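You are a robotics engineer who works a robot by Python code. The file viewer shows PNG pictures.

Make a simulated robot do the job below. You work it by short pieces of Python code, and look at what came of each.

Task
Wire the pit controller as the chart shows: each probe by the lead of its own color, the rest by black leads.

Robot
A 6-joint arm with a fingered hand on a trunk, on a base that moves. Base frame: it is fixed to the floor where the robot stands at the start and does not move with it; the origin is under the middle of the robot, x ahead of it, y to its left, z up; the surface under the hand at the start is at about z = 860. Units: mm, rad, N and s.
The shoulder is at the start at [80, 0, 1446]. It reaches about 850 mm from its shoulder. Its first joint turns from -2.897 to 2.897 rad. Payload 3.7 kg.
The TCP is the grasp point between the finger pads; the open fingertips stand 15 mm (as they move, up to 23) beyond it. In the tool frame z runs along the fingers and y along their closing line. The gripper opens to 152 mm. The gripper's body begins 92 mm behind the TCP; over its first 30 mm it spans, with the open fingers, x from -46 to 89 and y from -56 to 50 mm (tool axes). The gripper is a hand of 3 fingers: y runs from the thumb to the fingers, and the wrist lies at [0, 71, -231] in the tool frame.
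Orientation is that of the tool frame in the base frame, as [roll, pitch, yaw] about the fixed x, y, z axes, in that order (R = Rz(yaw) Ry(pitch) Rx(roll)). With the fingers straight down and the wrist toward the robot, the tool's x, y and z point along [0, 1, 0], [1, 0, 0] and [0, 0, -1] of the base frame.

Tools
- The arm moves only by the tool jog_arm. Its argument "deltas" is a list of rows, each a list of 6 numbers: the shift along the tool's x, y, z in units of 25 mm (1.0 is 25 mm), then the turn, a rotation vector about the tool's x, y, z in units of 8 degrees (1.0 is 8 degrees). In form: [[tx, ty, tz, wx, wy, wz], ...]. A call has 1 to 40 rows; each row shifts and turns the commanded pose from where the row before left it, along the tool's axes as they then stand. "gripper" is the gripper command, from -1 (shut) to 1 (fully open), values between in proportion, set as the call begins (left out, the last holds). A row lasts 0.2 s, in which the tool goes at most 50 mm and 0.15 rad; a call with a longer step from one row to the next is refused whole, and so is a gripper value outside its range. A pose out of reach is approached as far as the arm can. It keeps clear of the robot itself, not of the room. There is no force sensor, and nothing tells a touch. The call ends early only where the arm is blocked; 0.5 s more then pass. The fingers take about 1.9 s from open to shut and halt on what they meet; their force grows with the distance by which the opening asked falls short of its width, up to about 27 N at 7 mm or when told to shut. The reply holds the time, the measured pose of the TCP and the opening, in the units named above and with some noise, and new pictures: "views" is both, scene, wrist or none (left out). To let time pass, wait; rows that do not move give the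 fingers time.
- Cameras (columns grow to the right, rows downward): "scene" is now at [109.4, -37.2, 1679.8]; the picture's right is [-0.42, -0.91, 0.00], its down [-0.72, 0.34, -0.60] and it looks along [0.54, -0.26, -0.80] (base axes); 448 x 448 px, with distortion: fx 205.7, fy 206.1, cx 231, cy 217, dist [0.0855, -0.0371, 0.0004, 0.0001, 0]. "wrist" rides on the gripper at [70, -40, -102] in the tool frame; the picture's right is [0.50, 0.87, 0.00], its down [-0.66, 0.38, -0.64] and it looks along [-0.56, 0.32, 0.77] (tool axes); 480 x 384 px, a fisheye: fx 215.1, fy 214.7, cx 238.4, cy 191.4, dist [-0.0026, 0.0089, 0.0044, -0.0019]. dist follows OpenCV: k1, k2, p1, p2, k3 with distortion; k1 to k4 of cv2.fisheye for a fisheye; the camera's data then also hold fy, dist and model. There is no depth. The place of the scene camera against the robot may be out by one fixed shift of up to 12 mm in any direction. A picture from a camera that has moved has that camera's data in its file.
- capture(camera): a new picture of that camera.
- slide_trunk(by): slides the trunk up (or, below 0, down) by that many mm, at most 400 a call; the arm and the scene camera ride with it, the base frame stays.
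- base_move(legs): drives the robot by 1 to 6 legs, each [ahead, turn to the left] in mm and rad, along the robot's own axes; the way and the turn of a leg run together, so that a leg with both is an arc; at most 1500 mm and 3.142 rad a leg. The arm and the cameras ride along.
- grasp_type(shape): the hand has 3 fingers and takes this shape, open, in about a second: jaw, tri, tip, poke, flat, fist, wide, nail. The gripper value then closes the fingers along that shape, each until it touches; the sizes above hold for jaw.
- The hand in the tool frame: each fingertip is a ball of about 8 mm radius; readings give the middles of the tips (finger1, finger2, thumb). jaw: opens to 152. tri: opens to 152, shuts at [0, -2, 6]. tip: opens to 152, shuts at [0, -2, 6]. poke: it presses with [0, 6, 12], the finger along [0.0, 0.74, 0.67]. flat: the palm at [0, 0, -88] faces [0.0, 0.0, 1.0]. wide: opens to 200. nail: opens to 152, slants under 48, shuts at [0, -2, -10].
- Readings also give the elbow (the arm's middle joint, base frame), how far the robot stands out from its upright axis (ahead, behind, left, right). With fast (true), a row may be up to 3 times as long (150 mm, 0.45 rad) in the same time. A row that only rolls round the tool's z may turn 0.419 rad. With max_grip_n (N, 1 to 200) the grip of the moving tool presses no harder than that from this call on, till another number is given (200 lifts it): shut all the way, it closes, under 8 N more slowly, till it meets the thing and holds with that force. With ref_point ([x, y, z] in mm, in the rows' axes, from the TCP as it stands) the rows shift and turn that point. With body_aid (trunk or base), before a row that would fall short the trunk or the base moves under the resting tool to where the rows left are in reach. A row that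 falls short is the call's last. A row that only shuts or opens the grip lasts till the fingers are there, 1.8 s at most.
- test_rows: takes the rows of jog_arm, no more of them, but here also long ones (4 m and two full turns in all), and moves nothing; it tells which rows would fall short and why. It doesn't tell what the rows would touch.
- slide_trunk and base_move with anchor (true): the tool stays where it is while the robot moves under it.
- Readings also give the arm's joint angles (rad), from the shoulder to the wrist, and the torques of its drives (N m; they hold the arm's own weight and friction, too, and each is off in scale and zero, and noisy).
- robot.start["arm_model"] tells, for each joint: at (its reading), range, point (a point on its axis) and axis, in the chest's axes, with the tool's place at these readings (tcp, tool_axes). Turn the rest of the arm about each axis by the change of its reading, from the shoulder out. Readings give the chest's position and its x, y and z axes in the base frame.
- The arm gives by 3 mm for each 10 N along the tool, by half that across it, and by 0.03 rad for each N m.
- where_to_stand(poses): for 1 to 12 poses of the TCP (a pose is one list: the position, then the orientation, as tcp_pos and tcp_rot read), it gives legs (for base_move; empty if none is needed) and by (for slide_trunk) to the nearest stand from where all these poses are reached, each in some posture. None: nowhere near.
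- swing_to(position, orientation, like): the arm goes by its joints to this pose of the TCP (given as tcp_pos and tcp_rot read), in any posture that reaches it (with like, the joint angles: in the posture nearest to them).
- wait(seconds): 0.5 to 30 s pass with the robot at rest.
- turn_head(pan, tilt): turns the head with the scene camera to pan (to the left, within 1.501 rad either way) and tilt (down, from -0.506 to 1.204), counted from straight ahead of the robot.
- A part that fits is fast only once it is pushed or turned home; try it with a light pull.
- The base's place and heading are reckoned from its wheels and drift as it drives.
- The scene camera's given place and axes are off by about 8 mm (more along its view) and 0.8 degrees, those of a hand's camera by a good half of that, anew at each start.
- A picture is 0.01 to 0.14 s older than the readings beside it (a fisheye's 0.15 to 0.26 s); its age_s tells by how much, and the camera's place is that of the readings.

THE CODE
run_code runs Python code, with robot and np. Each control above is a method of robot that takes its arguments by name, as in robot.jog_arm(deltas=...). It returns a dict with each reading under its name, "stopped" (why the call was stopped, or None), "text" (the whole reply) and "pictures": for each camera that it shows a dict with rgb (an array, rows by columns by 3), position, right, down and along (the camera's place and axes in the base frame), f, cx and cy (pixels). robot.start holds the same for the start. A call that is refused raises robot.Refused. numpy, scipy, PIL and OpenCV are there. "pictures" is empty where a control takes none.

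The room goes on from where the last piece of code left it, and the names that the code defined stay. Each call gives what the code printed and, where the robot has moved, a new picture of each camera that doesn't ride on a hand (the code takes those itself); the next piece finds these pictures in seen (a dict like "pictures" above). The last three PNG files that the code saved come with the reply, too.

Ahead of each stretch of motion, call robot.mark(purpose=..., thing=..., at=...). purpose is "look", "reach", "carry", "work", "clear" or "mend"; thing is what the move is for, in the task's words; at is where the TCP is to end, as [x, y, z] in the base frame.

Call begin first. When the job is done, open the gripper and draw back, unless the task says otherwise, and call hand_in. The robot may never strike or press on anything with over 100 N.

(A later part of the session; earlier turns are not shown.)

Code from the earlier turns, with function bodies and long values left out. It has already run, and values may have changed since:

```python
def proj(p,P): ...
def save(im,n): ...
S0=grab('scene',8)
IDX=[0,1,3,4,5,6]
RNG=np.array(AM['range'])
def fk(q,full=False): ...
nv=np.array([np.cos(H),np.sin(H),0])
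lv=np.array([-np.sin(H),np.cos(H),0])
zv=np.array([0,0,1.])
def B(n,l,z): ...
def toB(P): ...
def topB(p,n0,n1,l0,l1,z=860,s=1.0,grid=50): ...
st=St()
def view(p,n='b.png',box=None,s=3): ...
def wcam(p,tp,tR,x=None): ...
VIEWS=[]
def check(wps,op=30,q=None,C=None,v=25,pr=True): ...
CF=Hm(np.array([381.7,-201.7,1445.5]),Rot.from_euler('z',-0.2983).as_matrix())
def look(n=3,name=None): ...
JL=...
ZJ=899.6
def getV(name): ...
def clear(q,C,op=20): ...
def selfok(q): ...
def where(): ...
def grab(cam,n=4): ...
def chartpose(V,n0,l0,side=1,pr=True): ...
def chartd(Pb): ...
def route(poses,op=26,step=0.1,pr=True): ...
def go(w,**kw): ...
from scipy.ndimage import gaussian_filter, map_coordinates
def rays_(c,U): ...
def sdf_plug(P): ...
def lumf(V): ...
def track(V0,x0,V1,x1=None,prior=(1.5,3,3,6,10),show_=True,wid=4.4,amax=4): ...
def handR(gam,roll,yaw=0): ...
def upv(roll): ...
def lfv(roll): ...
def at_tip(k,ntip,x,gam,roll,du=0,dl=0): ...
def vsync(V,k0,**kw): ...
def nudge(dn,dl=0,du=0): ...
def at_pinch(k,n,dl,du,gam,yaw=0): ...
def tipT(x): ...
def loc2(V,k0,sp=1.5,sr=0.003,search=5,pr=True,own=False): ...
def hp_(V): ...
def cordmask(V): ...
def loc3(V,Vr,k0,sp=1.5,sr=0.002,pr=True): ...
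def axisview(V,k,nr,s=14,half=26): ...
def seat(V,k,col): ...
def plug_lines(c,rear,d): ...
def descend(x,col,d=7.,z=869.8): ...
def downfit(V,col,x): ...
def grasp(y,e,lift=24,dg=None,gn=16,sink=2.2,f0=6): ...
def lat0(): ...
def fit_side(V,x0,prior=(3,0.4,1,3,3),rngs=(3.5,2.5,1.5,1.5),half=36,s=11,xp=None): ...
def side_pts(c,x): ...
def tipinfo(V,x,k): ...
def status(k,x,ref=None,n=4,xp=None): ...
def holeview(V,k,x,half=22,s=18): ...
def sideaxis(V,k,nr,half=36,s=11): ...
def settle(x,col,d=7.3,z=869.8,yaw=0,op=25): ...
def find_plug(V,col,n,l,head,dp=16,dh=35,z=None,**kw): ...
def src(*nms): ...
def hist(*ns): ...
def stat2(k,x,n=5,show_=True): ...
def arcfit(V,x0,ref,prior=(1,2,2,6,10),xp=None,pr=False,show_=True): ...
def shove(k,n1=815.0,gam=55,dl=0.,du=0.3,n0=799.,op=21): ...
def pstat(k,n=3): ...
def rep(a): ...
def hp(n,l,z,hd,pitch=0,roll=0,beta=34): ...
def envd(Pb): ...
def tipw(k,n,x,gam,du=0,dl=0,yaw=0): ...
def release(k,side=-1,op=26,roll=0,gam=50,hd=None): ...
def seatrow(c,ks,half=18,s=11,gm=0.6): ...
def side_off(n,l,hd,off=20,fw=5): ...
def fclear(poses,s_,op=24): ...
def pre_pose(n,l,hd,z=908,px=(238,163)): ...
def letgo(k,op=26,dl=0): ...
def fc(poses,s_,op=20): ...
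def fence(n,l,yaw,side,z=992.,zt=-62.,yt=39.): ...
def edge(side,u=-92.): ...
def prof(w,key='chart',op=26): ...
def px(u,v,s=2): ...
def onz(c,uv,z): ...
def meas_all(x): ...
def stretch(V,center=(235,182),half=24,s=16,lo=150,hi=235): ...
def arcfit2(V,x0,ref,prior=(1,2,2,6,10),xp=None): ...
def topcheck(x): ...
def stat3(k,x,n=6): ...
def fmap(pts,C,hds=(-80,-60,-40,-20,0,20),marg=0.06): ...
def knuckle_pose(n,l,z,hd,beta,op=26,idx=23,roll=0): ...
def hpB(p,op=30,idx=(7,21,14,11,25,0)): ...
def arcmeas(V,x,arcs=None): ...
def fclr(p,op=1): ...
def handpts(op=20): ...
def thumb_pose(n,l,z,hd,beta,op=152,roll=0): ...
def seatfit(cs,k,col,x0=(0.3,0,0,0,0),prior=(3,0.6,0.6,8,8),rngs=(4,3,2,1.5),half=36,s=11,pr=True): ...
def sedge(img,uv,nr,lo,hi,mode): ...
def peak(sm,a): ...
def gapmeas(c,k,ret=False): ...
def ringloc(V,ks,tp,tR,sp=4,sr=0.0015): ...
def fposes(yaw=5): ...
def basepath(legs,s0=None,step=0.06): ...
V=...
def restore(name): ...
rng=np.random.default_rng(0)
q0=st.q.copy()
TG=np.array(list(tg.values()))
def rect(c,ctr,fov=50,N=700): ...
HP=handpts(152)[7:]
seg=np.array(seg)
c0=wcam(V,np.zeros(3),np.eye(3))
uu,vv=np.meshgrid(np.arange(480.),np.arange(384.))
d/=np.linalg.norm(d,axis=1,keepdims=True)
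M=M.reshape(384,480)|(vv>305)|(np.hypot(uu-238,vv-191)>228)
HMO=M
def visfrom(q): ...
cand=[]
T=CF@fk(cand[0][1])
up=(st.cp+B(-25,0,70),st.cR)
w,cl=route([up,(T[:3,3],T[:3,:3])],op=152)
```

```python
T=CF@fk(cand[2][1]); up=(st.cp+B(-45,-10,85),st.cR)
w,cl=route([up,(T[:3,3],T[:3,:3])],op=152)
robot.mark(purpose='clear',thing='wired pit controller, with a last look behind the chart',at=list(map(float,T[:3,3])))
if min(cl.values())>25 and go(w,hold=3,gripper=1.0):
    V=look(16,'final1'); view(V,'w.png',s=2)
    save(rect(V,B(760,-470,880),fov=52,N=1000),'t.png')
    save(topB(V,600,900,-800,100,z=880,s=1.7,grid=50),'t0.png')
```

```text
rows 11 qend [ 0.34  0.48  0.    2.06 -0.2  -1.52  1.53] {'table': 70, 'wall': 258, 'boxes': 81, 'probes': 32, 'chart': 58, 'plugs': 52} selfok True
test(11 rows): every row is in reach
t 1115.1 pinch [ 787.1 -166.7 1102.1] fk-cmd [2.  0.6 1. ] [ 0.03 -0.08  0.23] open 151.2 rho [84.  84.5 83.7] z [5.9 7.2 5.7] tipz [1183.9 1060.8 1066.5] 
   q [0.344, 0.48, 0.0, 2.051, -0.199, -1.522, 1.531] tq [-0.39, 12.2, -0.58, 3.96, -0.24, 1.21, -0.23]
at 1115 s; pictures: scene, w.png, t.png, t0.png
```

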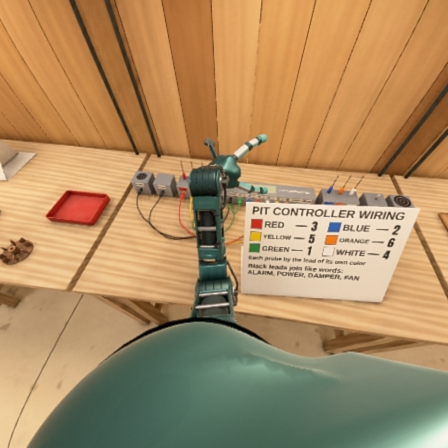

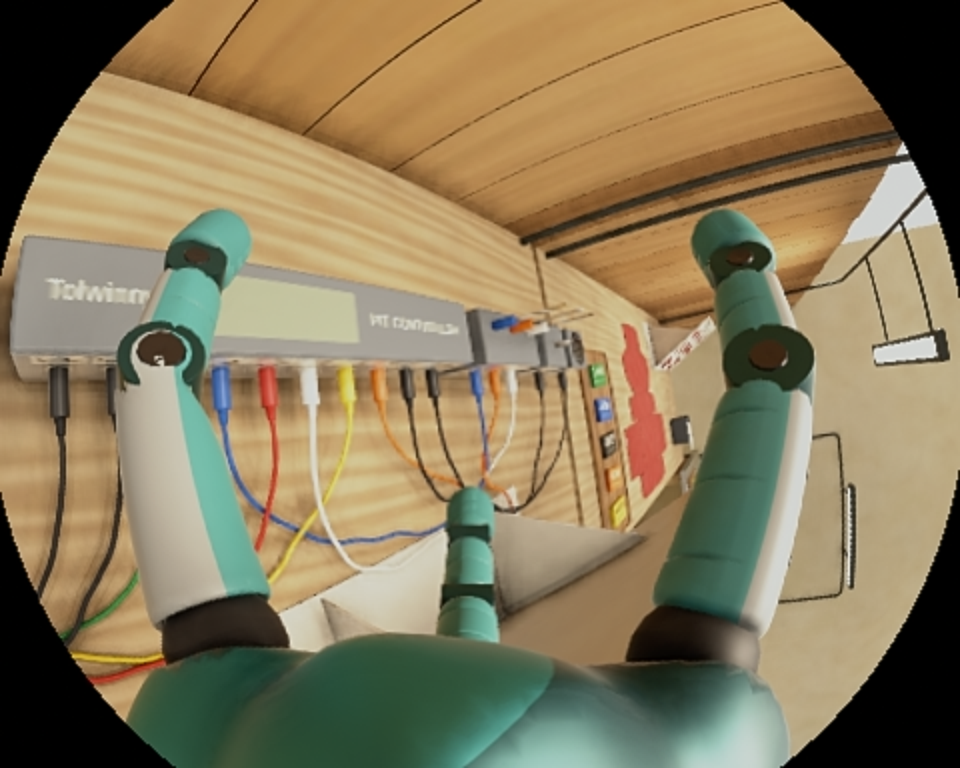

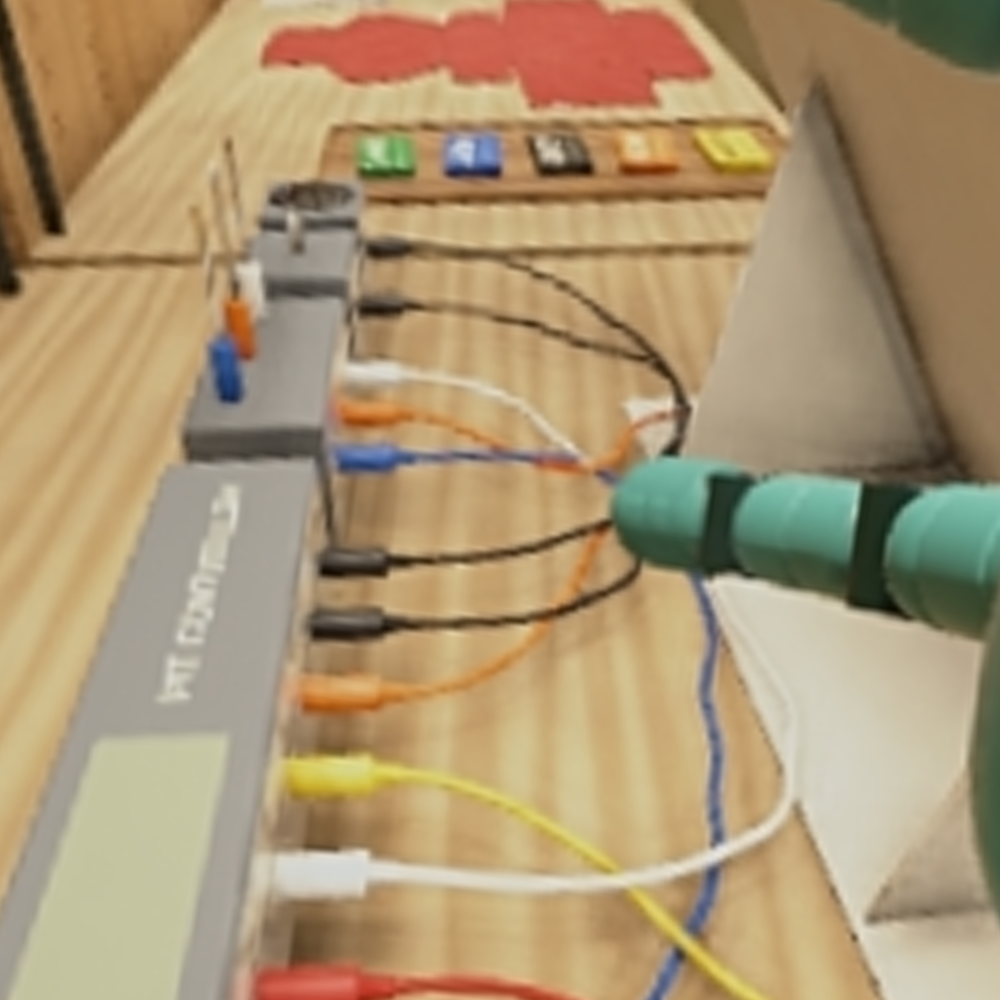

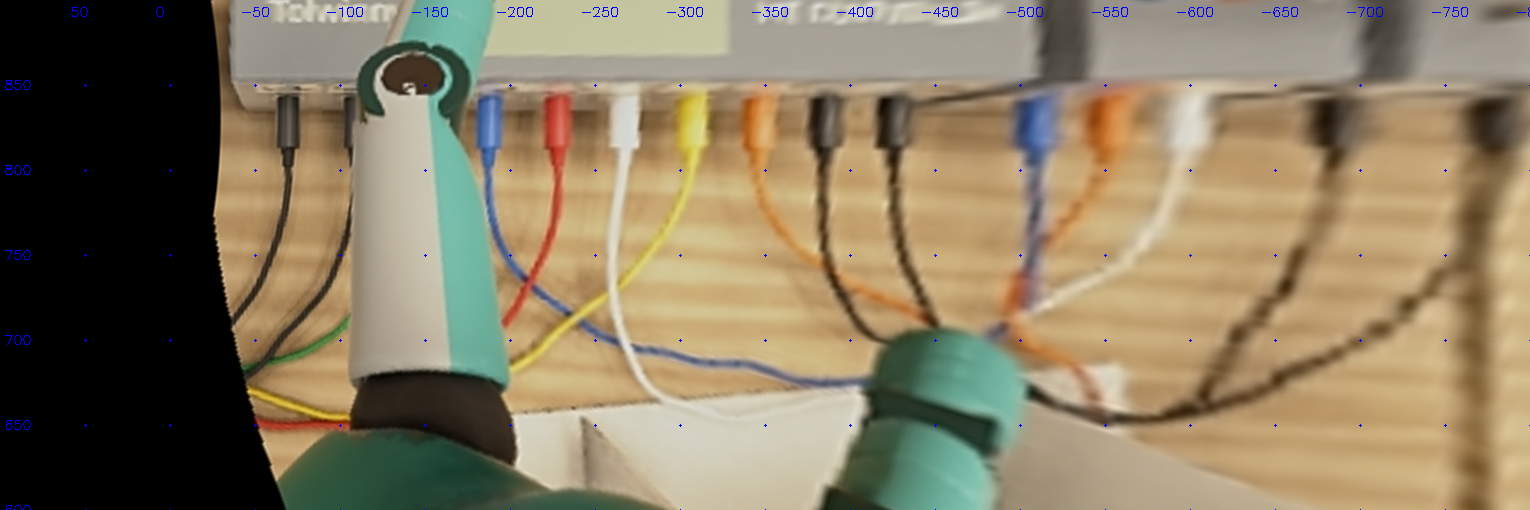

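```python
V=look(40,'final2')
im=topB(V,790,850,-440,-50,z=ZJ,s=4.5,grid=1000); im2=topB(V,790,850,-790,-400,z=ZJ,s=4.5,grid=1000)
for I in(im,im2):
    for n_ in(811,839): I[int(round((850-n_)*4.5)),::4]=(255,0,255)
save(np.vstack([im,im2[:,:im.shape[1]]]),'t.png')
# shoulder from the plug's width profile
cpos=toB(V['position'])
for k in('cALARM','j2','j3','j4','j5','j6','cDAMPER','cFAN','BLUE','ORANGE','WHITE','DAMPER','FAN'):
    J=B(811,JL[k],ZJ); s_=np.cross(nv,J-V['position']); s_/=np.linalg.norm(s_)
    ns=np.arange(798,828,0.25); ws=np.arange(-13,13.1,0.5)
    P=ns[:,None,None]*nv+JL[k]*lv+ZJ*zv+ws[None,:,None]*s_
    I=np.stack([map_coordinates(V['rgb'][...,ch].astype(float),proj(V,P.reshape(-1,3))[:,::-1].T,order=3).reshape(P.shape[:2]) for ch in range(3)],-1)
    bg=np.median(np.concatenate([I[:,:4],I[:,-4:]],1),1); dd=np.linalg.norm(I-bg[:,None],axis=2); prof_=dd.sum(1)
    lo=np.median(prof_[(ns>800)&(ns<806)]); hi=np.median(prof_[(ns>816)&(ns<824)]); gsm=np.gradient(np.convolve(prof_,np.ones(7)/7,'same'))
    m=(ns>806)&(ns<817); print(k,'shoulder %.1f'%ns[m][gsm[m].argmax()],'dist',np.linalg.norm(J-V['position']).round())
```

```text
cALARM shoulder 810.2 dist 283.0
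j2 shoulder 812.0 dist 304.0
j3 shoulder 810.8 dist 320.0
j4 shoulder 811.0 dist 339.0
j5 shoulder 812.8 dist 360.0
j6 shoulder 810.0 dist 384.0
cDAMPER shoulder 810.8 dist 410.0
cFAN shoulder 810.5 dist 438.0
BLUE shoulder 811.0 dist 499.0
ORANGE shoulder 812.2 dist 532.0
WHITE shoulder 815.2 dist 567.0
DAMPER shoulder 812.0 dist 642.0
FAN shoulder 807.0 dist 723.0
at 1115 s; pictures: t.png
```

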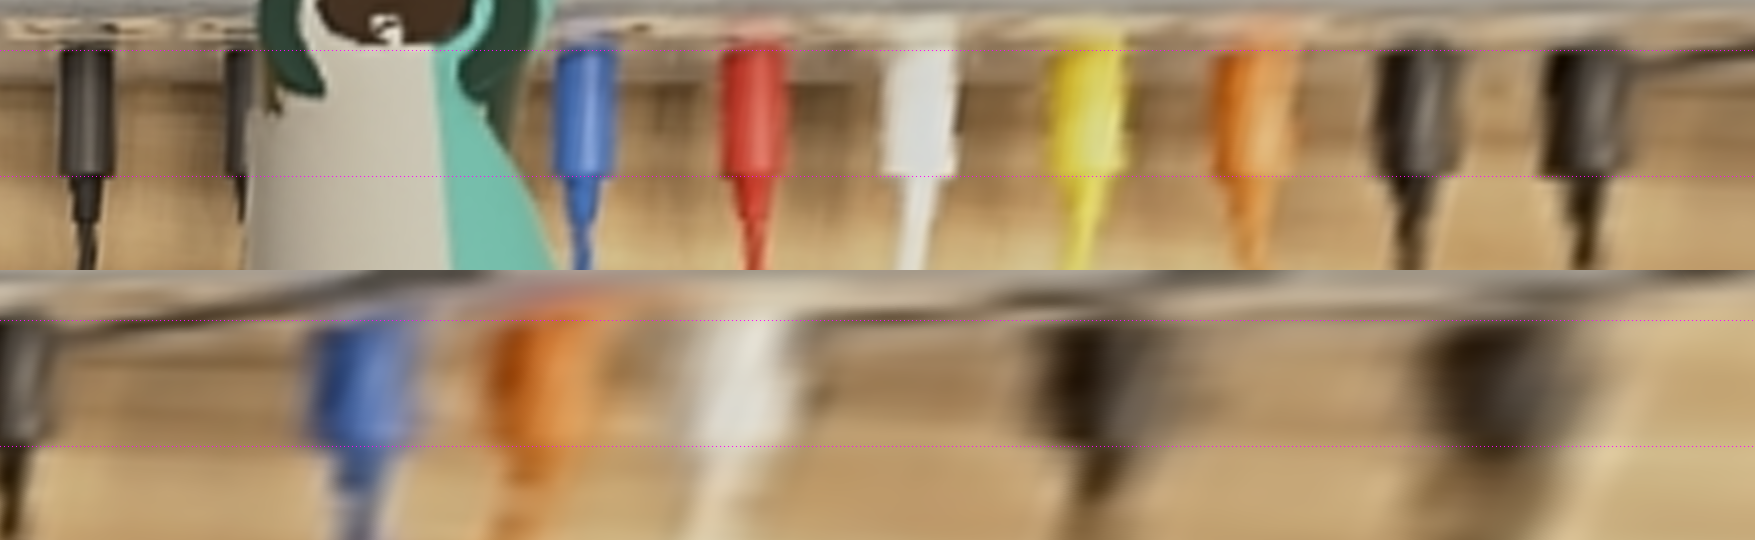

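```python
q0=st.q.copy()
for dq in([-0.45,0.0,0.3,0,0.2,0],[-0.5,0.0,0.4,0.1,0.3,0],[-0.55,-0.05,0.45,0.1,0.35,0],[-0.6,0.05,0.45,0.1,0.35,0]):
    q=q0.copy(); q[IDX]+=dq; T=CF@fk(q)
    print(q[IDX].round(2),toB(T[:3,3]).round(),np.minimum(q-RNG[:,0],RNG[:,1]-q)[IDX].round(2))
    try: w,cl=route([(T[:3,3],T[:3,:3])],op=152); print(prof(w,op=152))
    except Exception as ex: print(ex)
```

```text
[-0.11  0.48  2.35 -0.2  -1.32  1.53] [ 717.   46. 1249.] [2.76 1.63 0.21 2.66 0.69 1.47]
rows 8 qend [-0.11  0.48  0.    2.35 -0.2  -1.32  1.53] {'table': 96, 'wall': 262, 'boxes': 145, 'probes': 98, 'chart': 73, 'plugs': 174} selfok True
[71, 79, 89, 104, 117, 126, 136, 146]
[-0.16  0.48  2.45 -0.1  -1.22  1.53] [ 681.   75. 1299.] [2.71 1.63 0.11 2.76 0.79 1.47]
rows 10 qend [-0.16  0.48  0.    2.45 -0.1  -1.22  1.53] {'table': 96, 'wall': 261, 'boxes': 147, 'probes': 101, 'chart': 73, 'plugs': 174} selfok True
[71, 79, 89, 104, 112, 120, 129, 137, 146, 155]
[-0.21  0.43  2.5  -0.1  -1.17  1.53] [ 657.   86. 1300.] [2.66 1.58 0.06 2.76 0.84 1.47]
rows 11 qend [-0.21  0.43  0.    2.5  -0.1  -1.17  1.53] {'table': 93, 'wall': 262, 'boxes': 145, 'probes': 99, 'chart': 72, 'plugs': 173} selfok True
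[71, 78, 87, 100, 113, 121, 129, 137, 145, 153, 161]
[-0.26  0.53  2.5  -0.1  -1.17  1.53] [ 642.  104. 1347.] [2.61 1.63 0.06 2.76 0.84 1.47]
rows 12 qend [-0.26  0.53  0.    2.5  -0.1  -1.17  1.53] {'table': 96, 'wall': 260, 'boxes': 148, 'probes': 102, 'chart': 73, 'plugs': 175} selfok True
[72, 80, 91, 104, 112, 120, 129, 138, 147, 157, 167, 176]
at 1115 s; pictures: none, as the robot has not moved
```

```python
q=q0.copy(); q[IDX]=[-0.24,0.30,2.45,-0.15,-1.30,1.53]; T=CF@fk(q); print(toB(T[:3,3]).round(),clear(q,CF,152))
w,cl=route([(T[:3,3],T[:3,:3])],op=152)
robot.mark(purpose='clear',thing='wired pit controller',at=list(map(float,T[:3,3])))
if min(cl.values())>40 and all(selfok(x) for x in check([x[:2] for x in w],op=152)[1]) and go(w,hold=3,gripper=1.0):
    V=look(12,'final3'); view(V,'w.png',s=2)
    S=grab('scene',10); view(S,'s.png',box=(110,140,440,320),s=5)
    try: chartpose(V,646,-169)
    except Exception as ex: print(ex)
    save(topB(V,430,900,-420,320,z=863,s=1.8,grid=50),'t.png')
```

```text
[ 657.   93. 1196.] {'table': 98, 'wall': 434, 'boxes': 258, 'probes': 235, 'chart': 161, 'plugs': 260}
rows 9 qend [-0.24  0.3   0.    2.45 -0.15 -1.3   1.53] {'table': 87, 'wall': 267, 'boxes': 136, 'probes': 86, 'chart': 72, 'plugs': 165} selfok True
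ik err 0.0000 margins [2.55 1.45 0.12 2.66 0.49 1.47] maxstep 0.03 qend [-0.24  0.3   0.    2.45 -0.15 -1.3   1.53] {'table': 87, 'wall': 265, 'boxes': 128, 'probes': 87, 'chart': 65, 'plugs': 158}
test(9 rows): every row is in reach
t 1117.6 pinch [ 647.5   96.9 1190. ] fk-cmd [0.2 0.8 0.1] [-0.02  0.   -0.08] open 151.2 rho [84.  84.5 83.7] z [5.9 7.2 5.7] tipz [1274.5 1130.  1183.7] 
   q [-0.243, 0.3, 0.0, 2.449, -0.154, -1.299, 1.531] tq [-0.84, 10.01, -0.85, 3.21, -0.17, 1.2, -0.19]
chart corner n,l,yaw [ 676.8 -129.     5.8]
at 1118 s; pictures: scene, w.png, s.png, t.png
```

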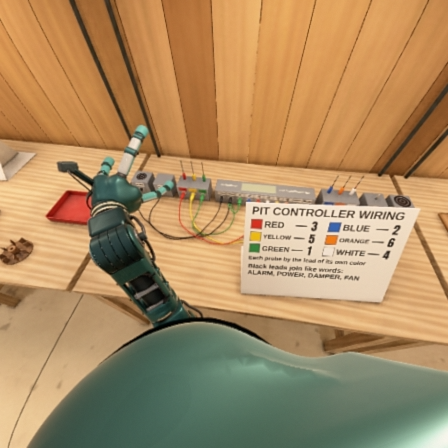

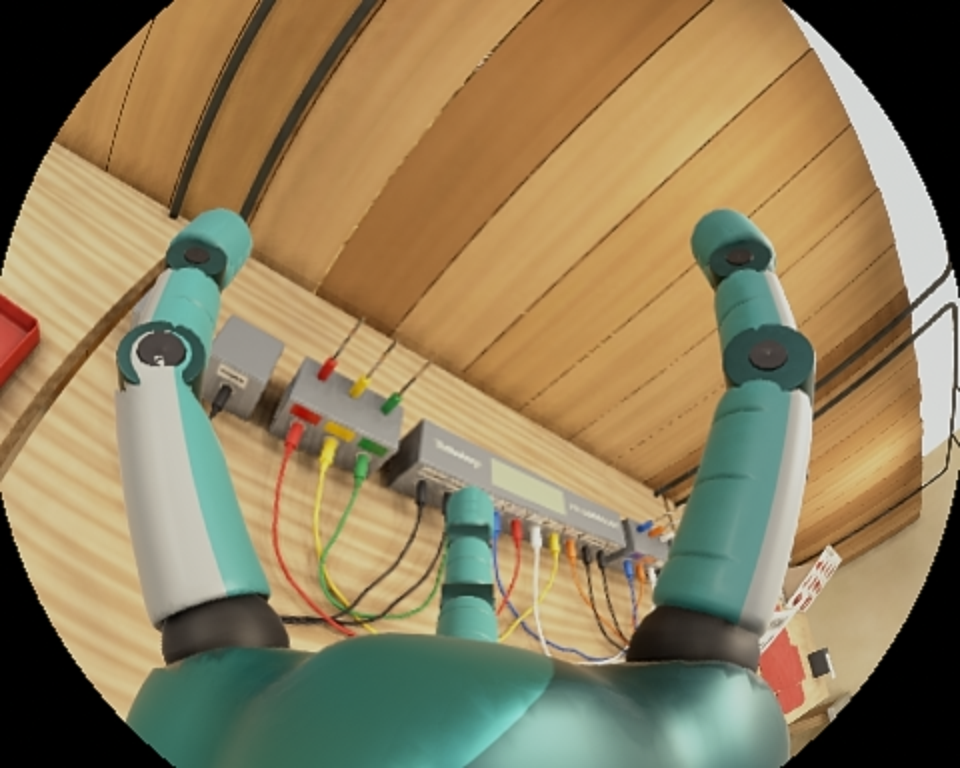

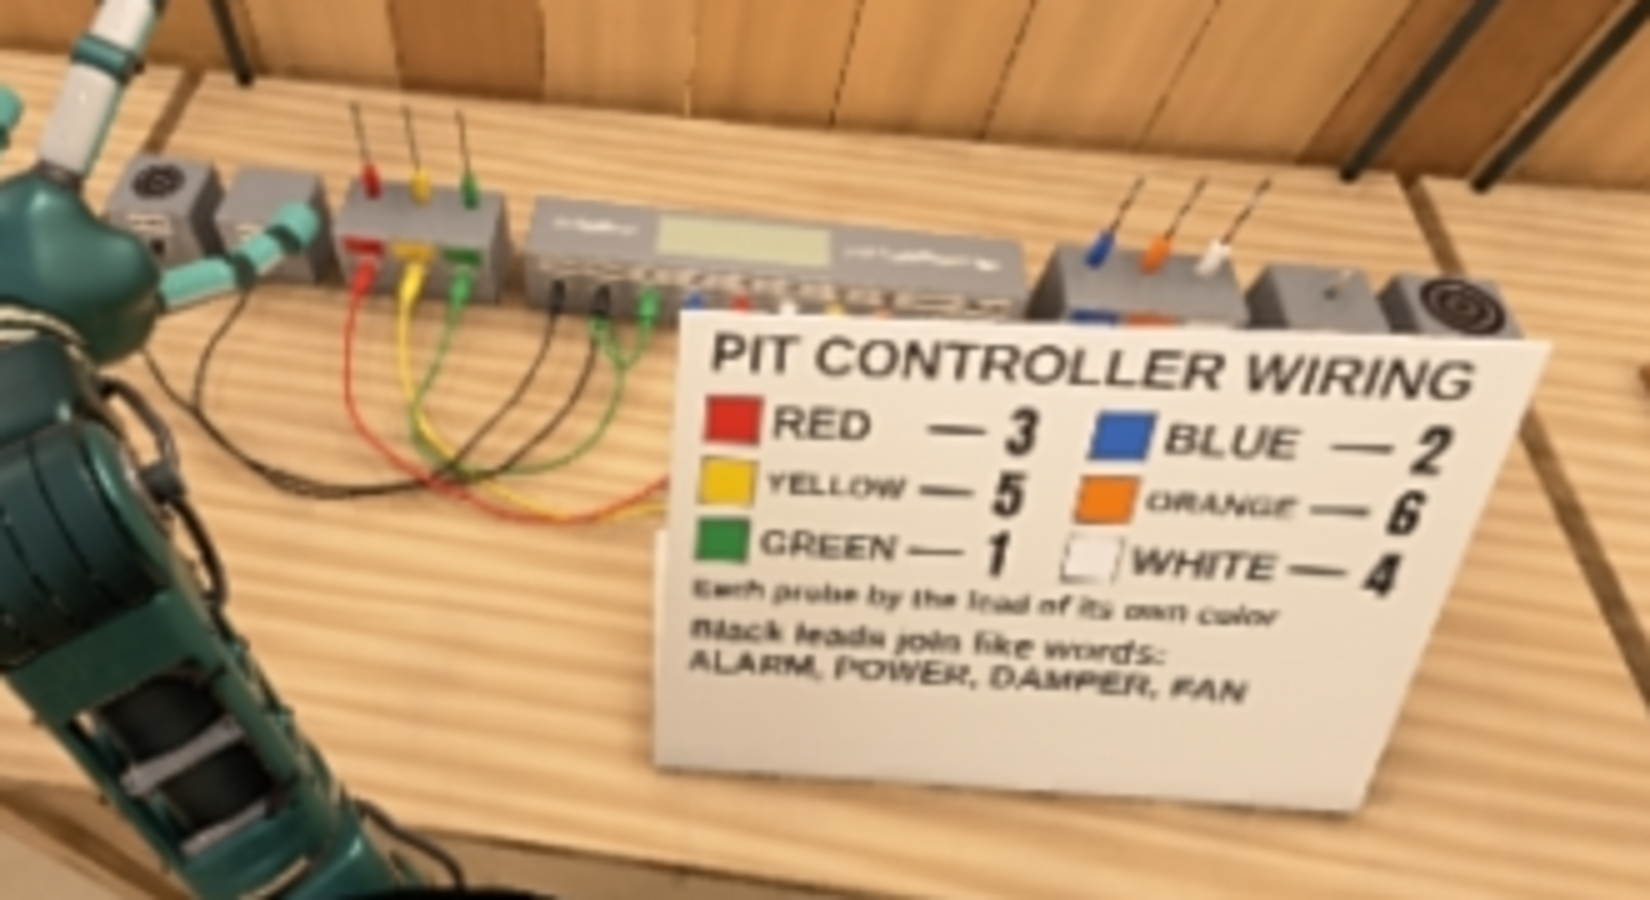

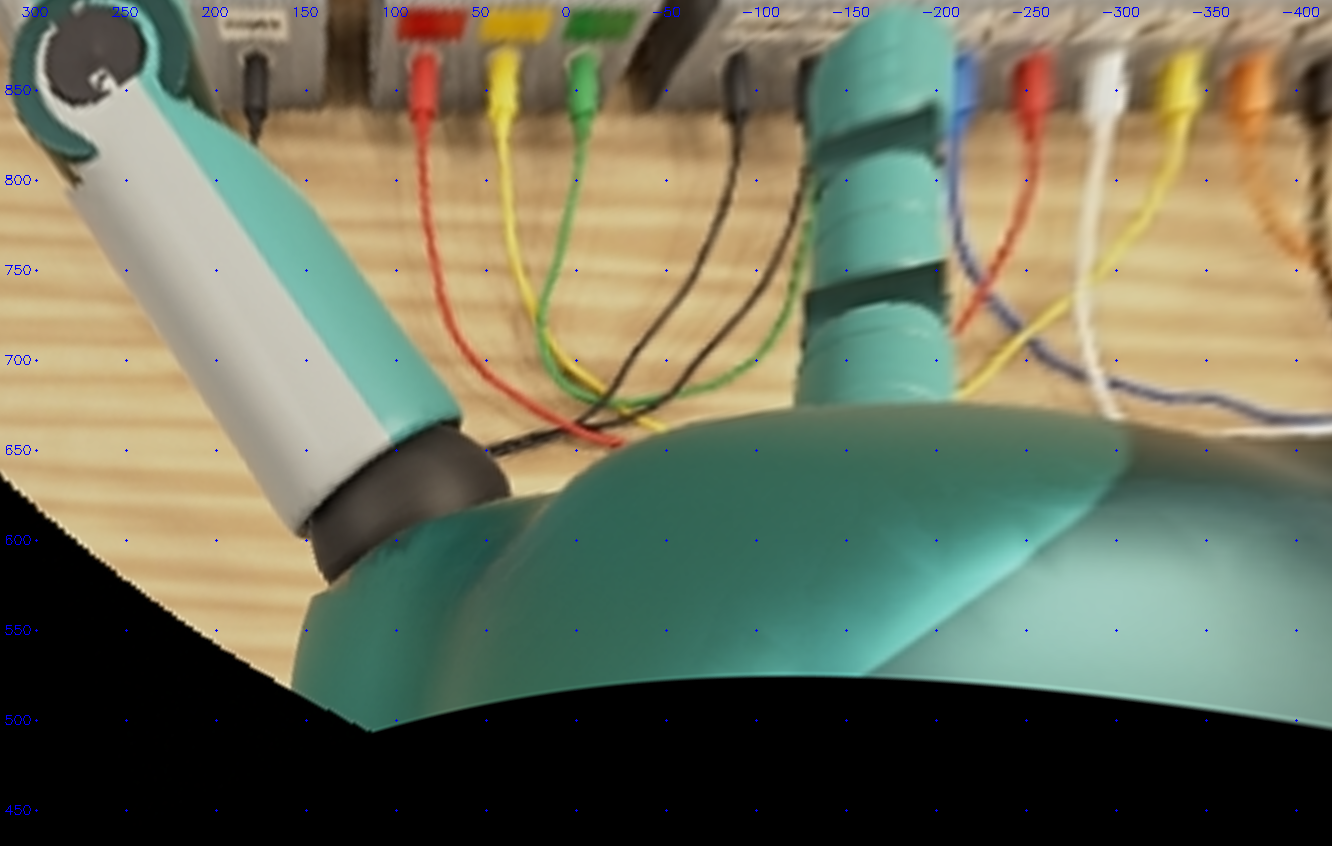

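```python
a=topB(S0,400,700,-720,-60,z=863,s=2.2); b=topB(S,400,700,-720,-60,z=863,s=2.2)
save(np.vstack([a,b]),'t0.png')
save(np.vstack([topB(getV(nm),610,800,-140,280,z=864,s=3.6,grid=1000) for nm in('chartL2','chartL4')]),'t.png')
print([(i,p.get('name')) for i,p in enumerate(VIEWS) if i>285 and p.get('name') not in('ins','pre')])
```

```text
[(286, 'k2L'), (287, 'k2L1'), (288, 'down'), (289, 'held'), (290, 'lift'), (291, 'laid'), (300, 'seat cDAMPER'), (301, 'seat cDAMPER'), (305, 'seat cDAMPER'), (306, 'k2R'), (307, 'down'), (308, 'held'), (315, 'seat DAMPER'), (316, 'k3a'), (317, 'k3h'), (318, 'k3r'), (319, 'k3L'), (320, 'down'), (321, 'held'), (322, 'held'), (323, 'down'), (324, 'held'), (325, 'lift'), (326, 'laid'), (337, 'shove0'), (340, 'seat cFAN'), (341, 'k3R'), (342, 'down'), (343, 'held'), (351, 'shove0'), (352, 'shove0'), (357, 'seat FAN'), (358, 'seat FAN'), (363, 'seat DAMPER'), (364, 'row1'), (370, 'row2'), (373, 'row3'), (374, 'carry'), (375, 'chartL0'), (376, 'chartL1'), (377, 'chartL2'), (378, 'chartL3'), (379, 'chartL4'), (380, 'chartL5'), (381, 'beforehv'), (382, 'rowL'), (385, 'rowL2'), (386, 'final1'), (387, 'final2'), (388, 'final3')]
at 1118 s; pictures: t0.png, t.png
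```

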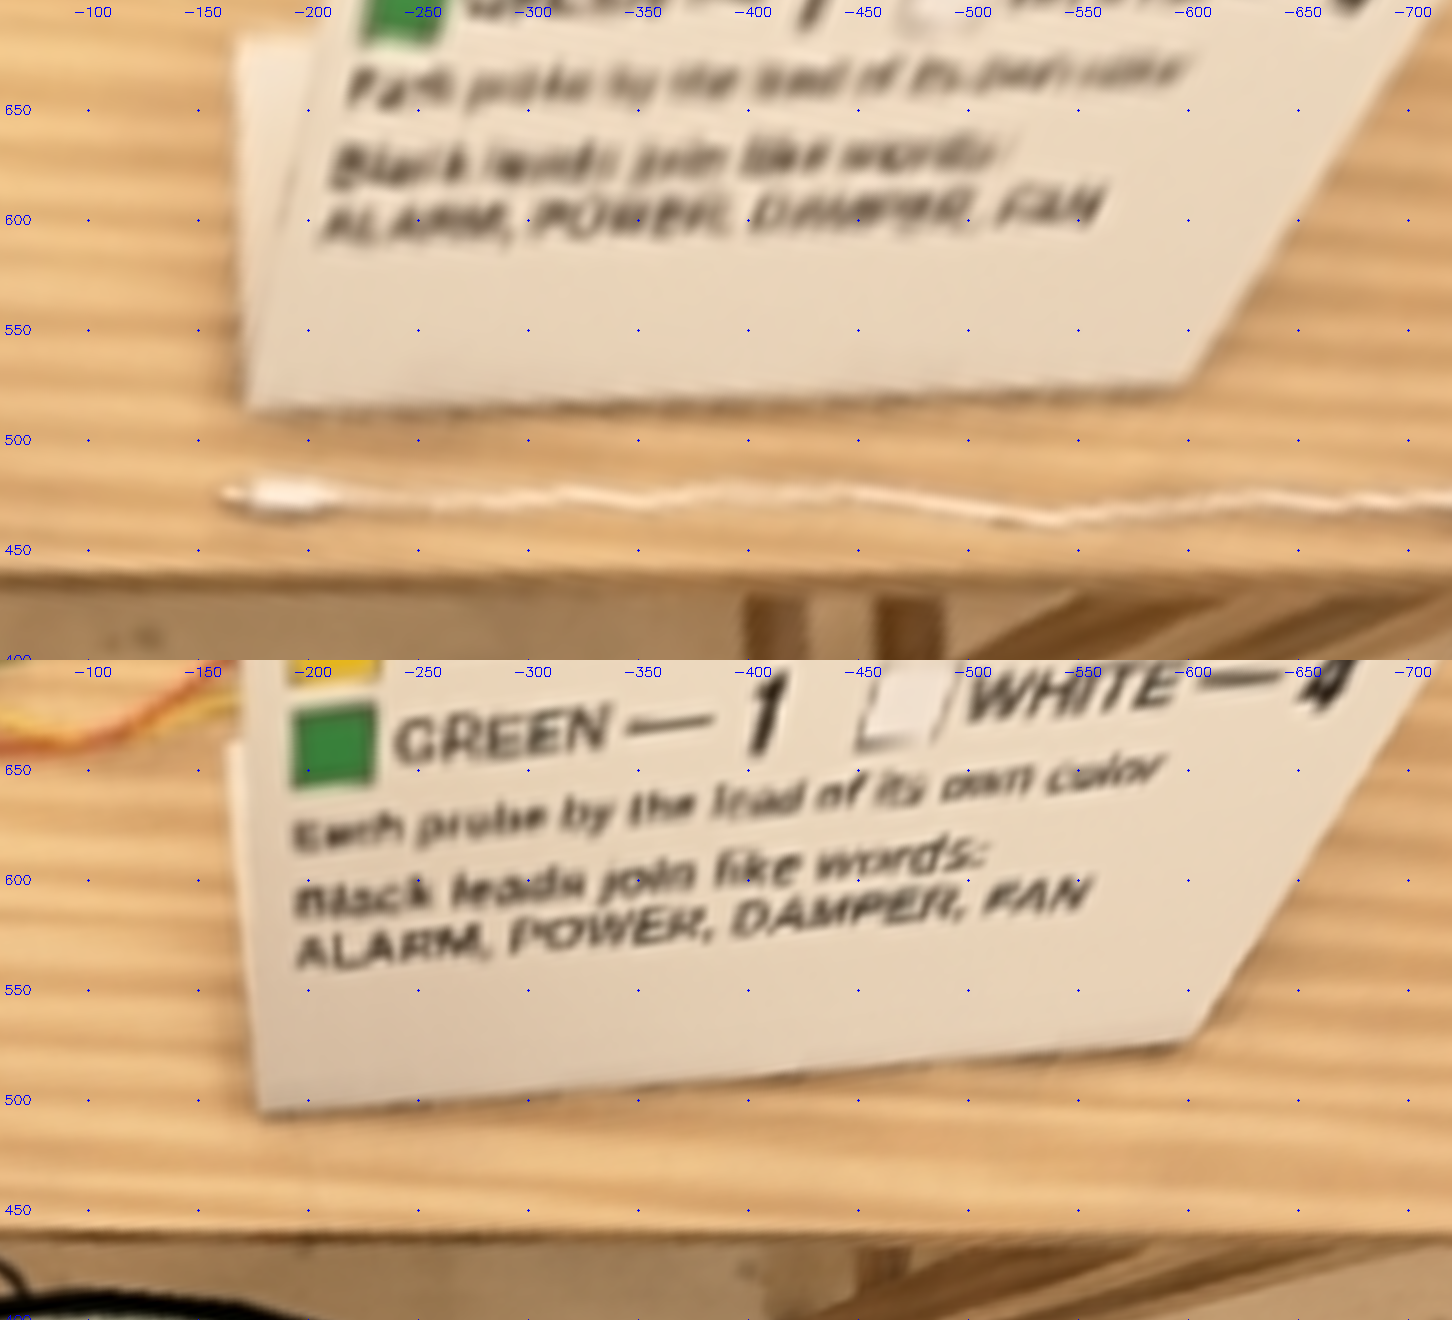

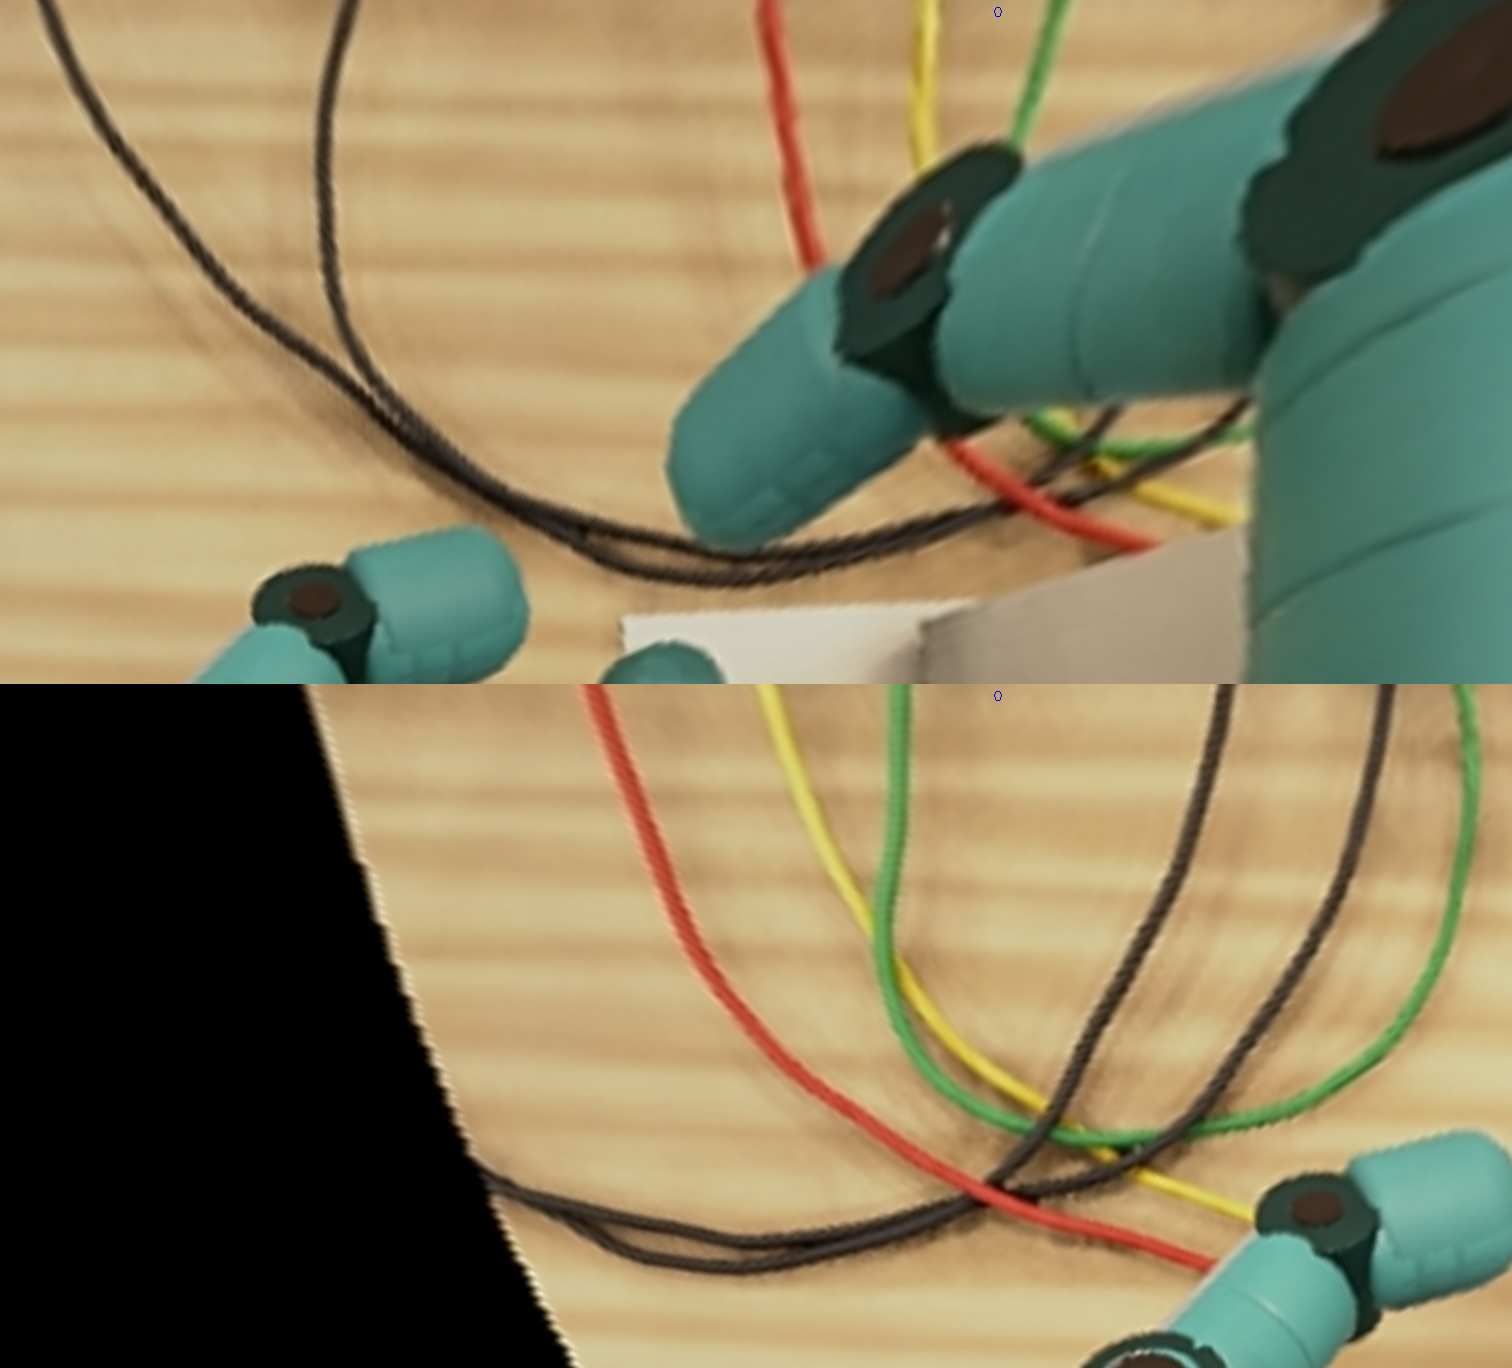

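Request:
hand_in()

```text
Handed in.
```

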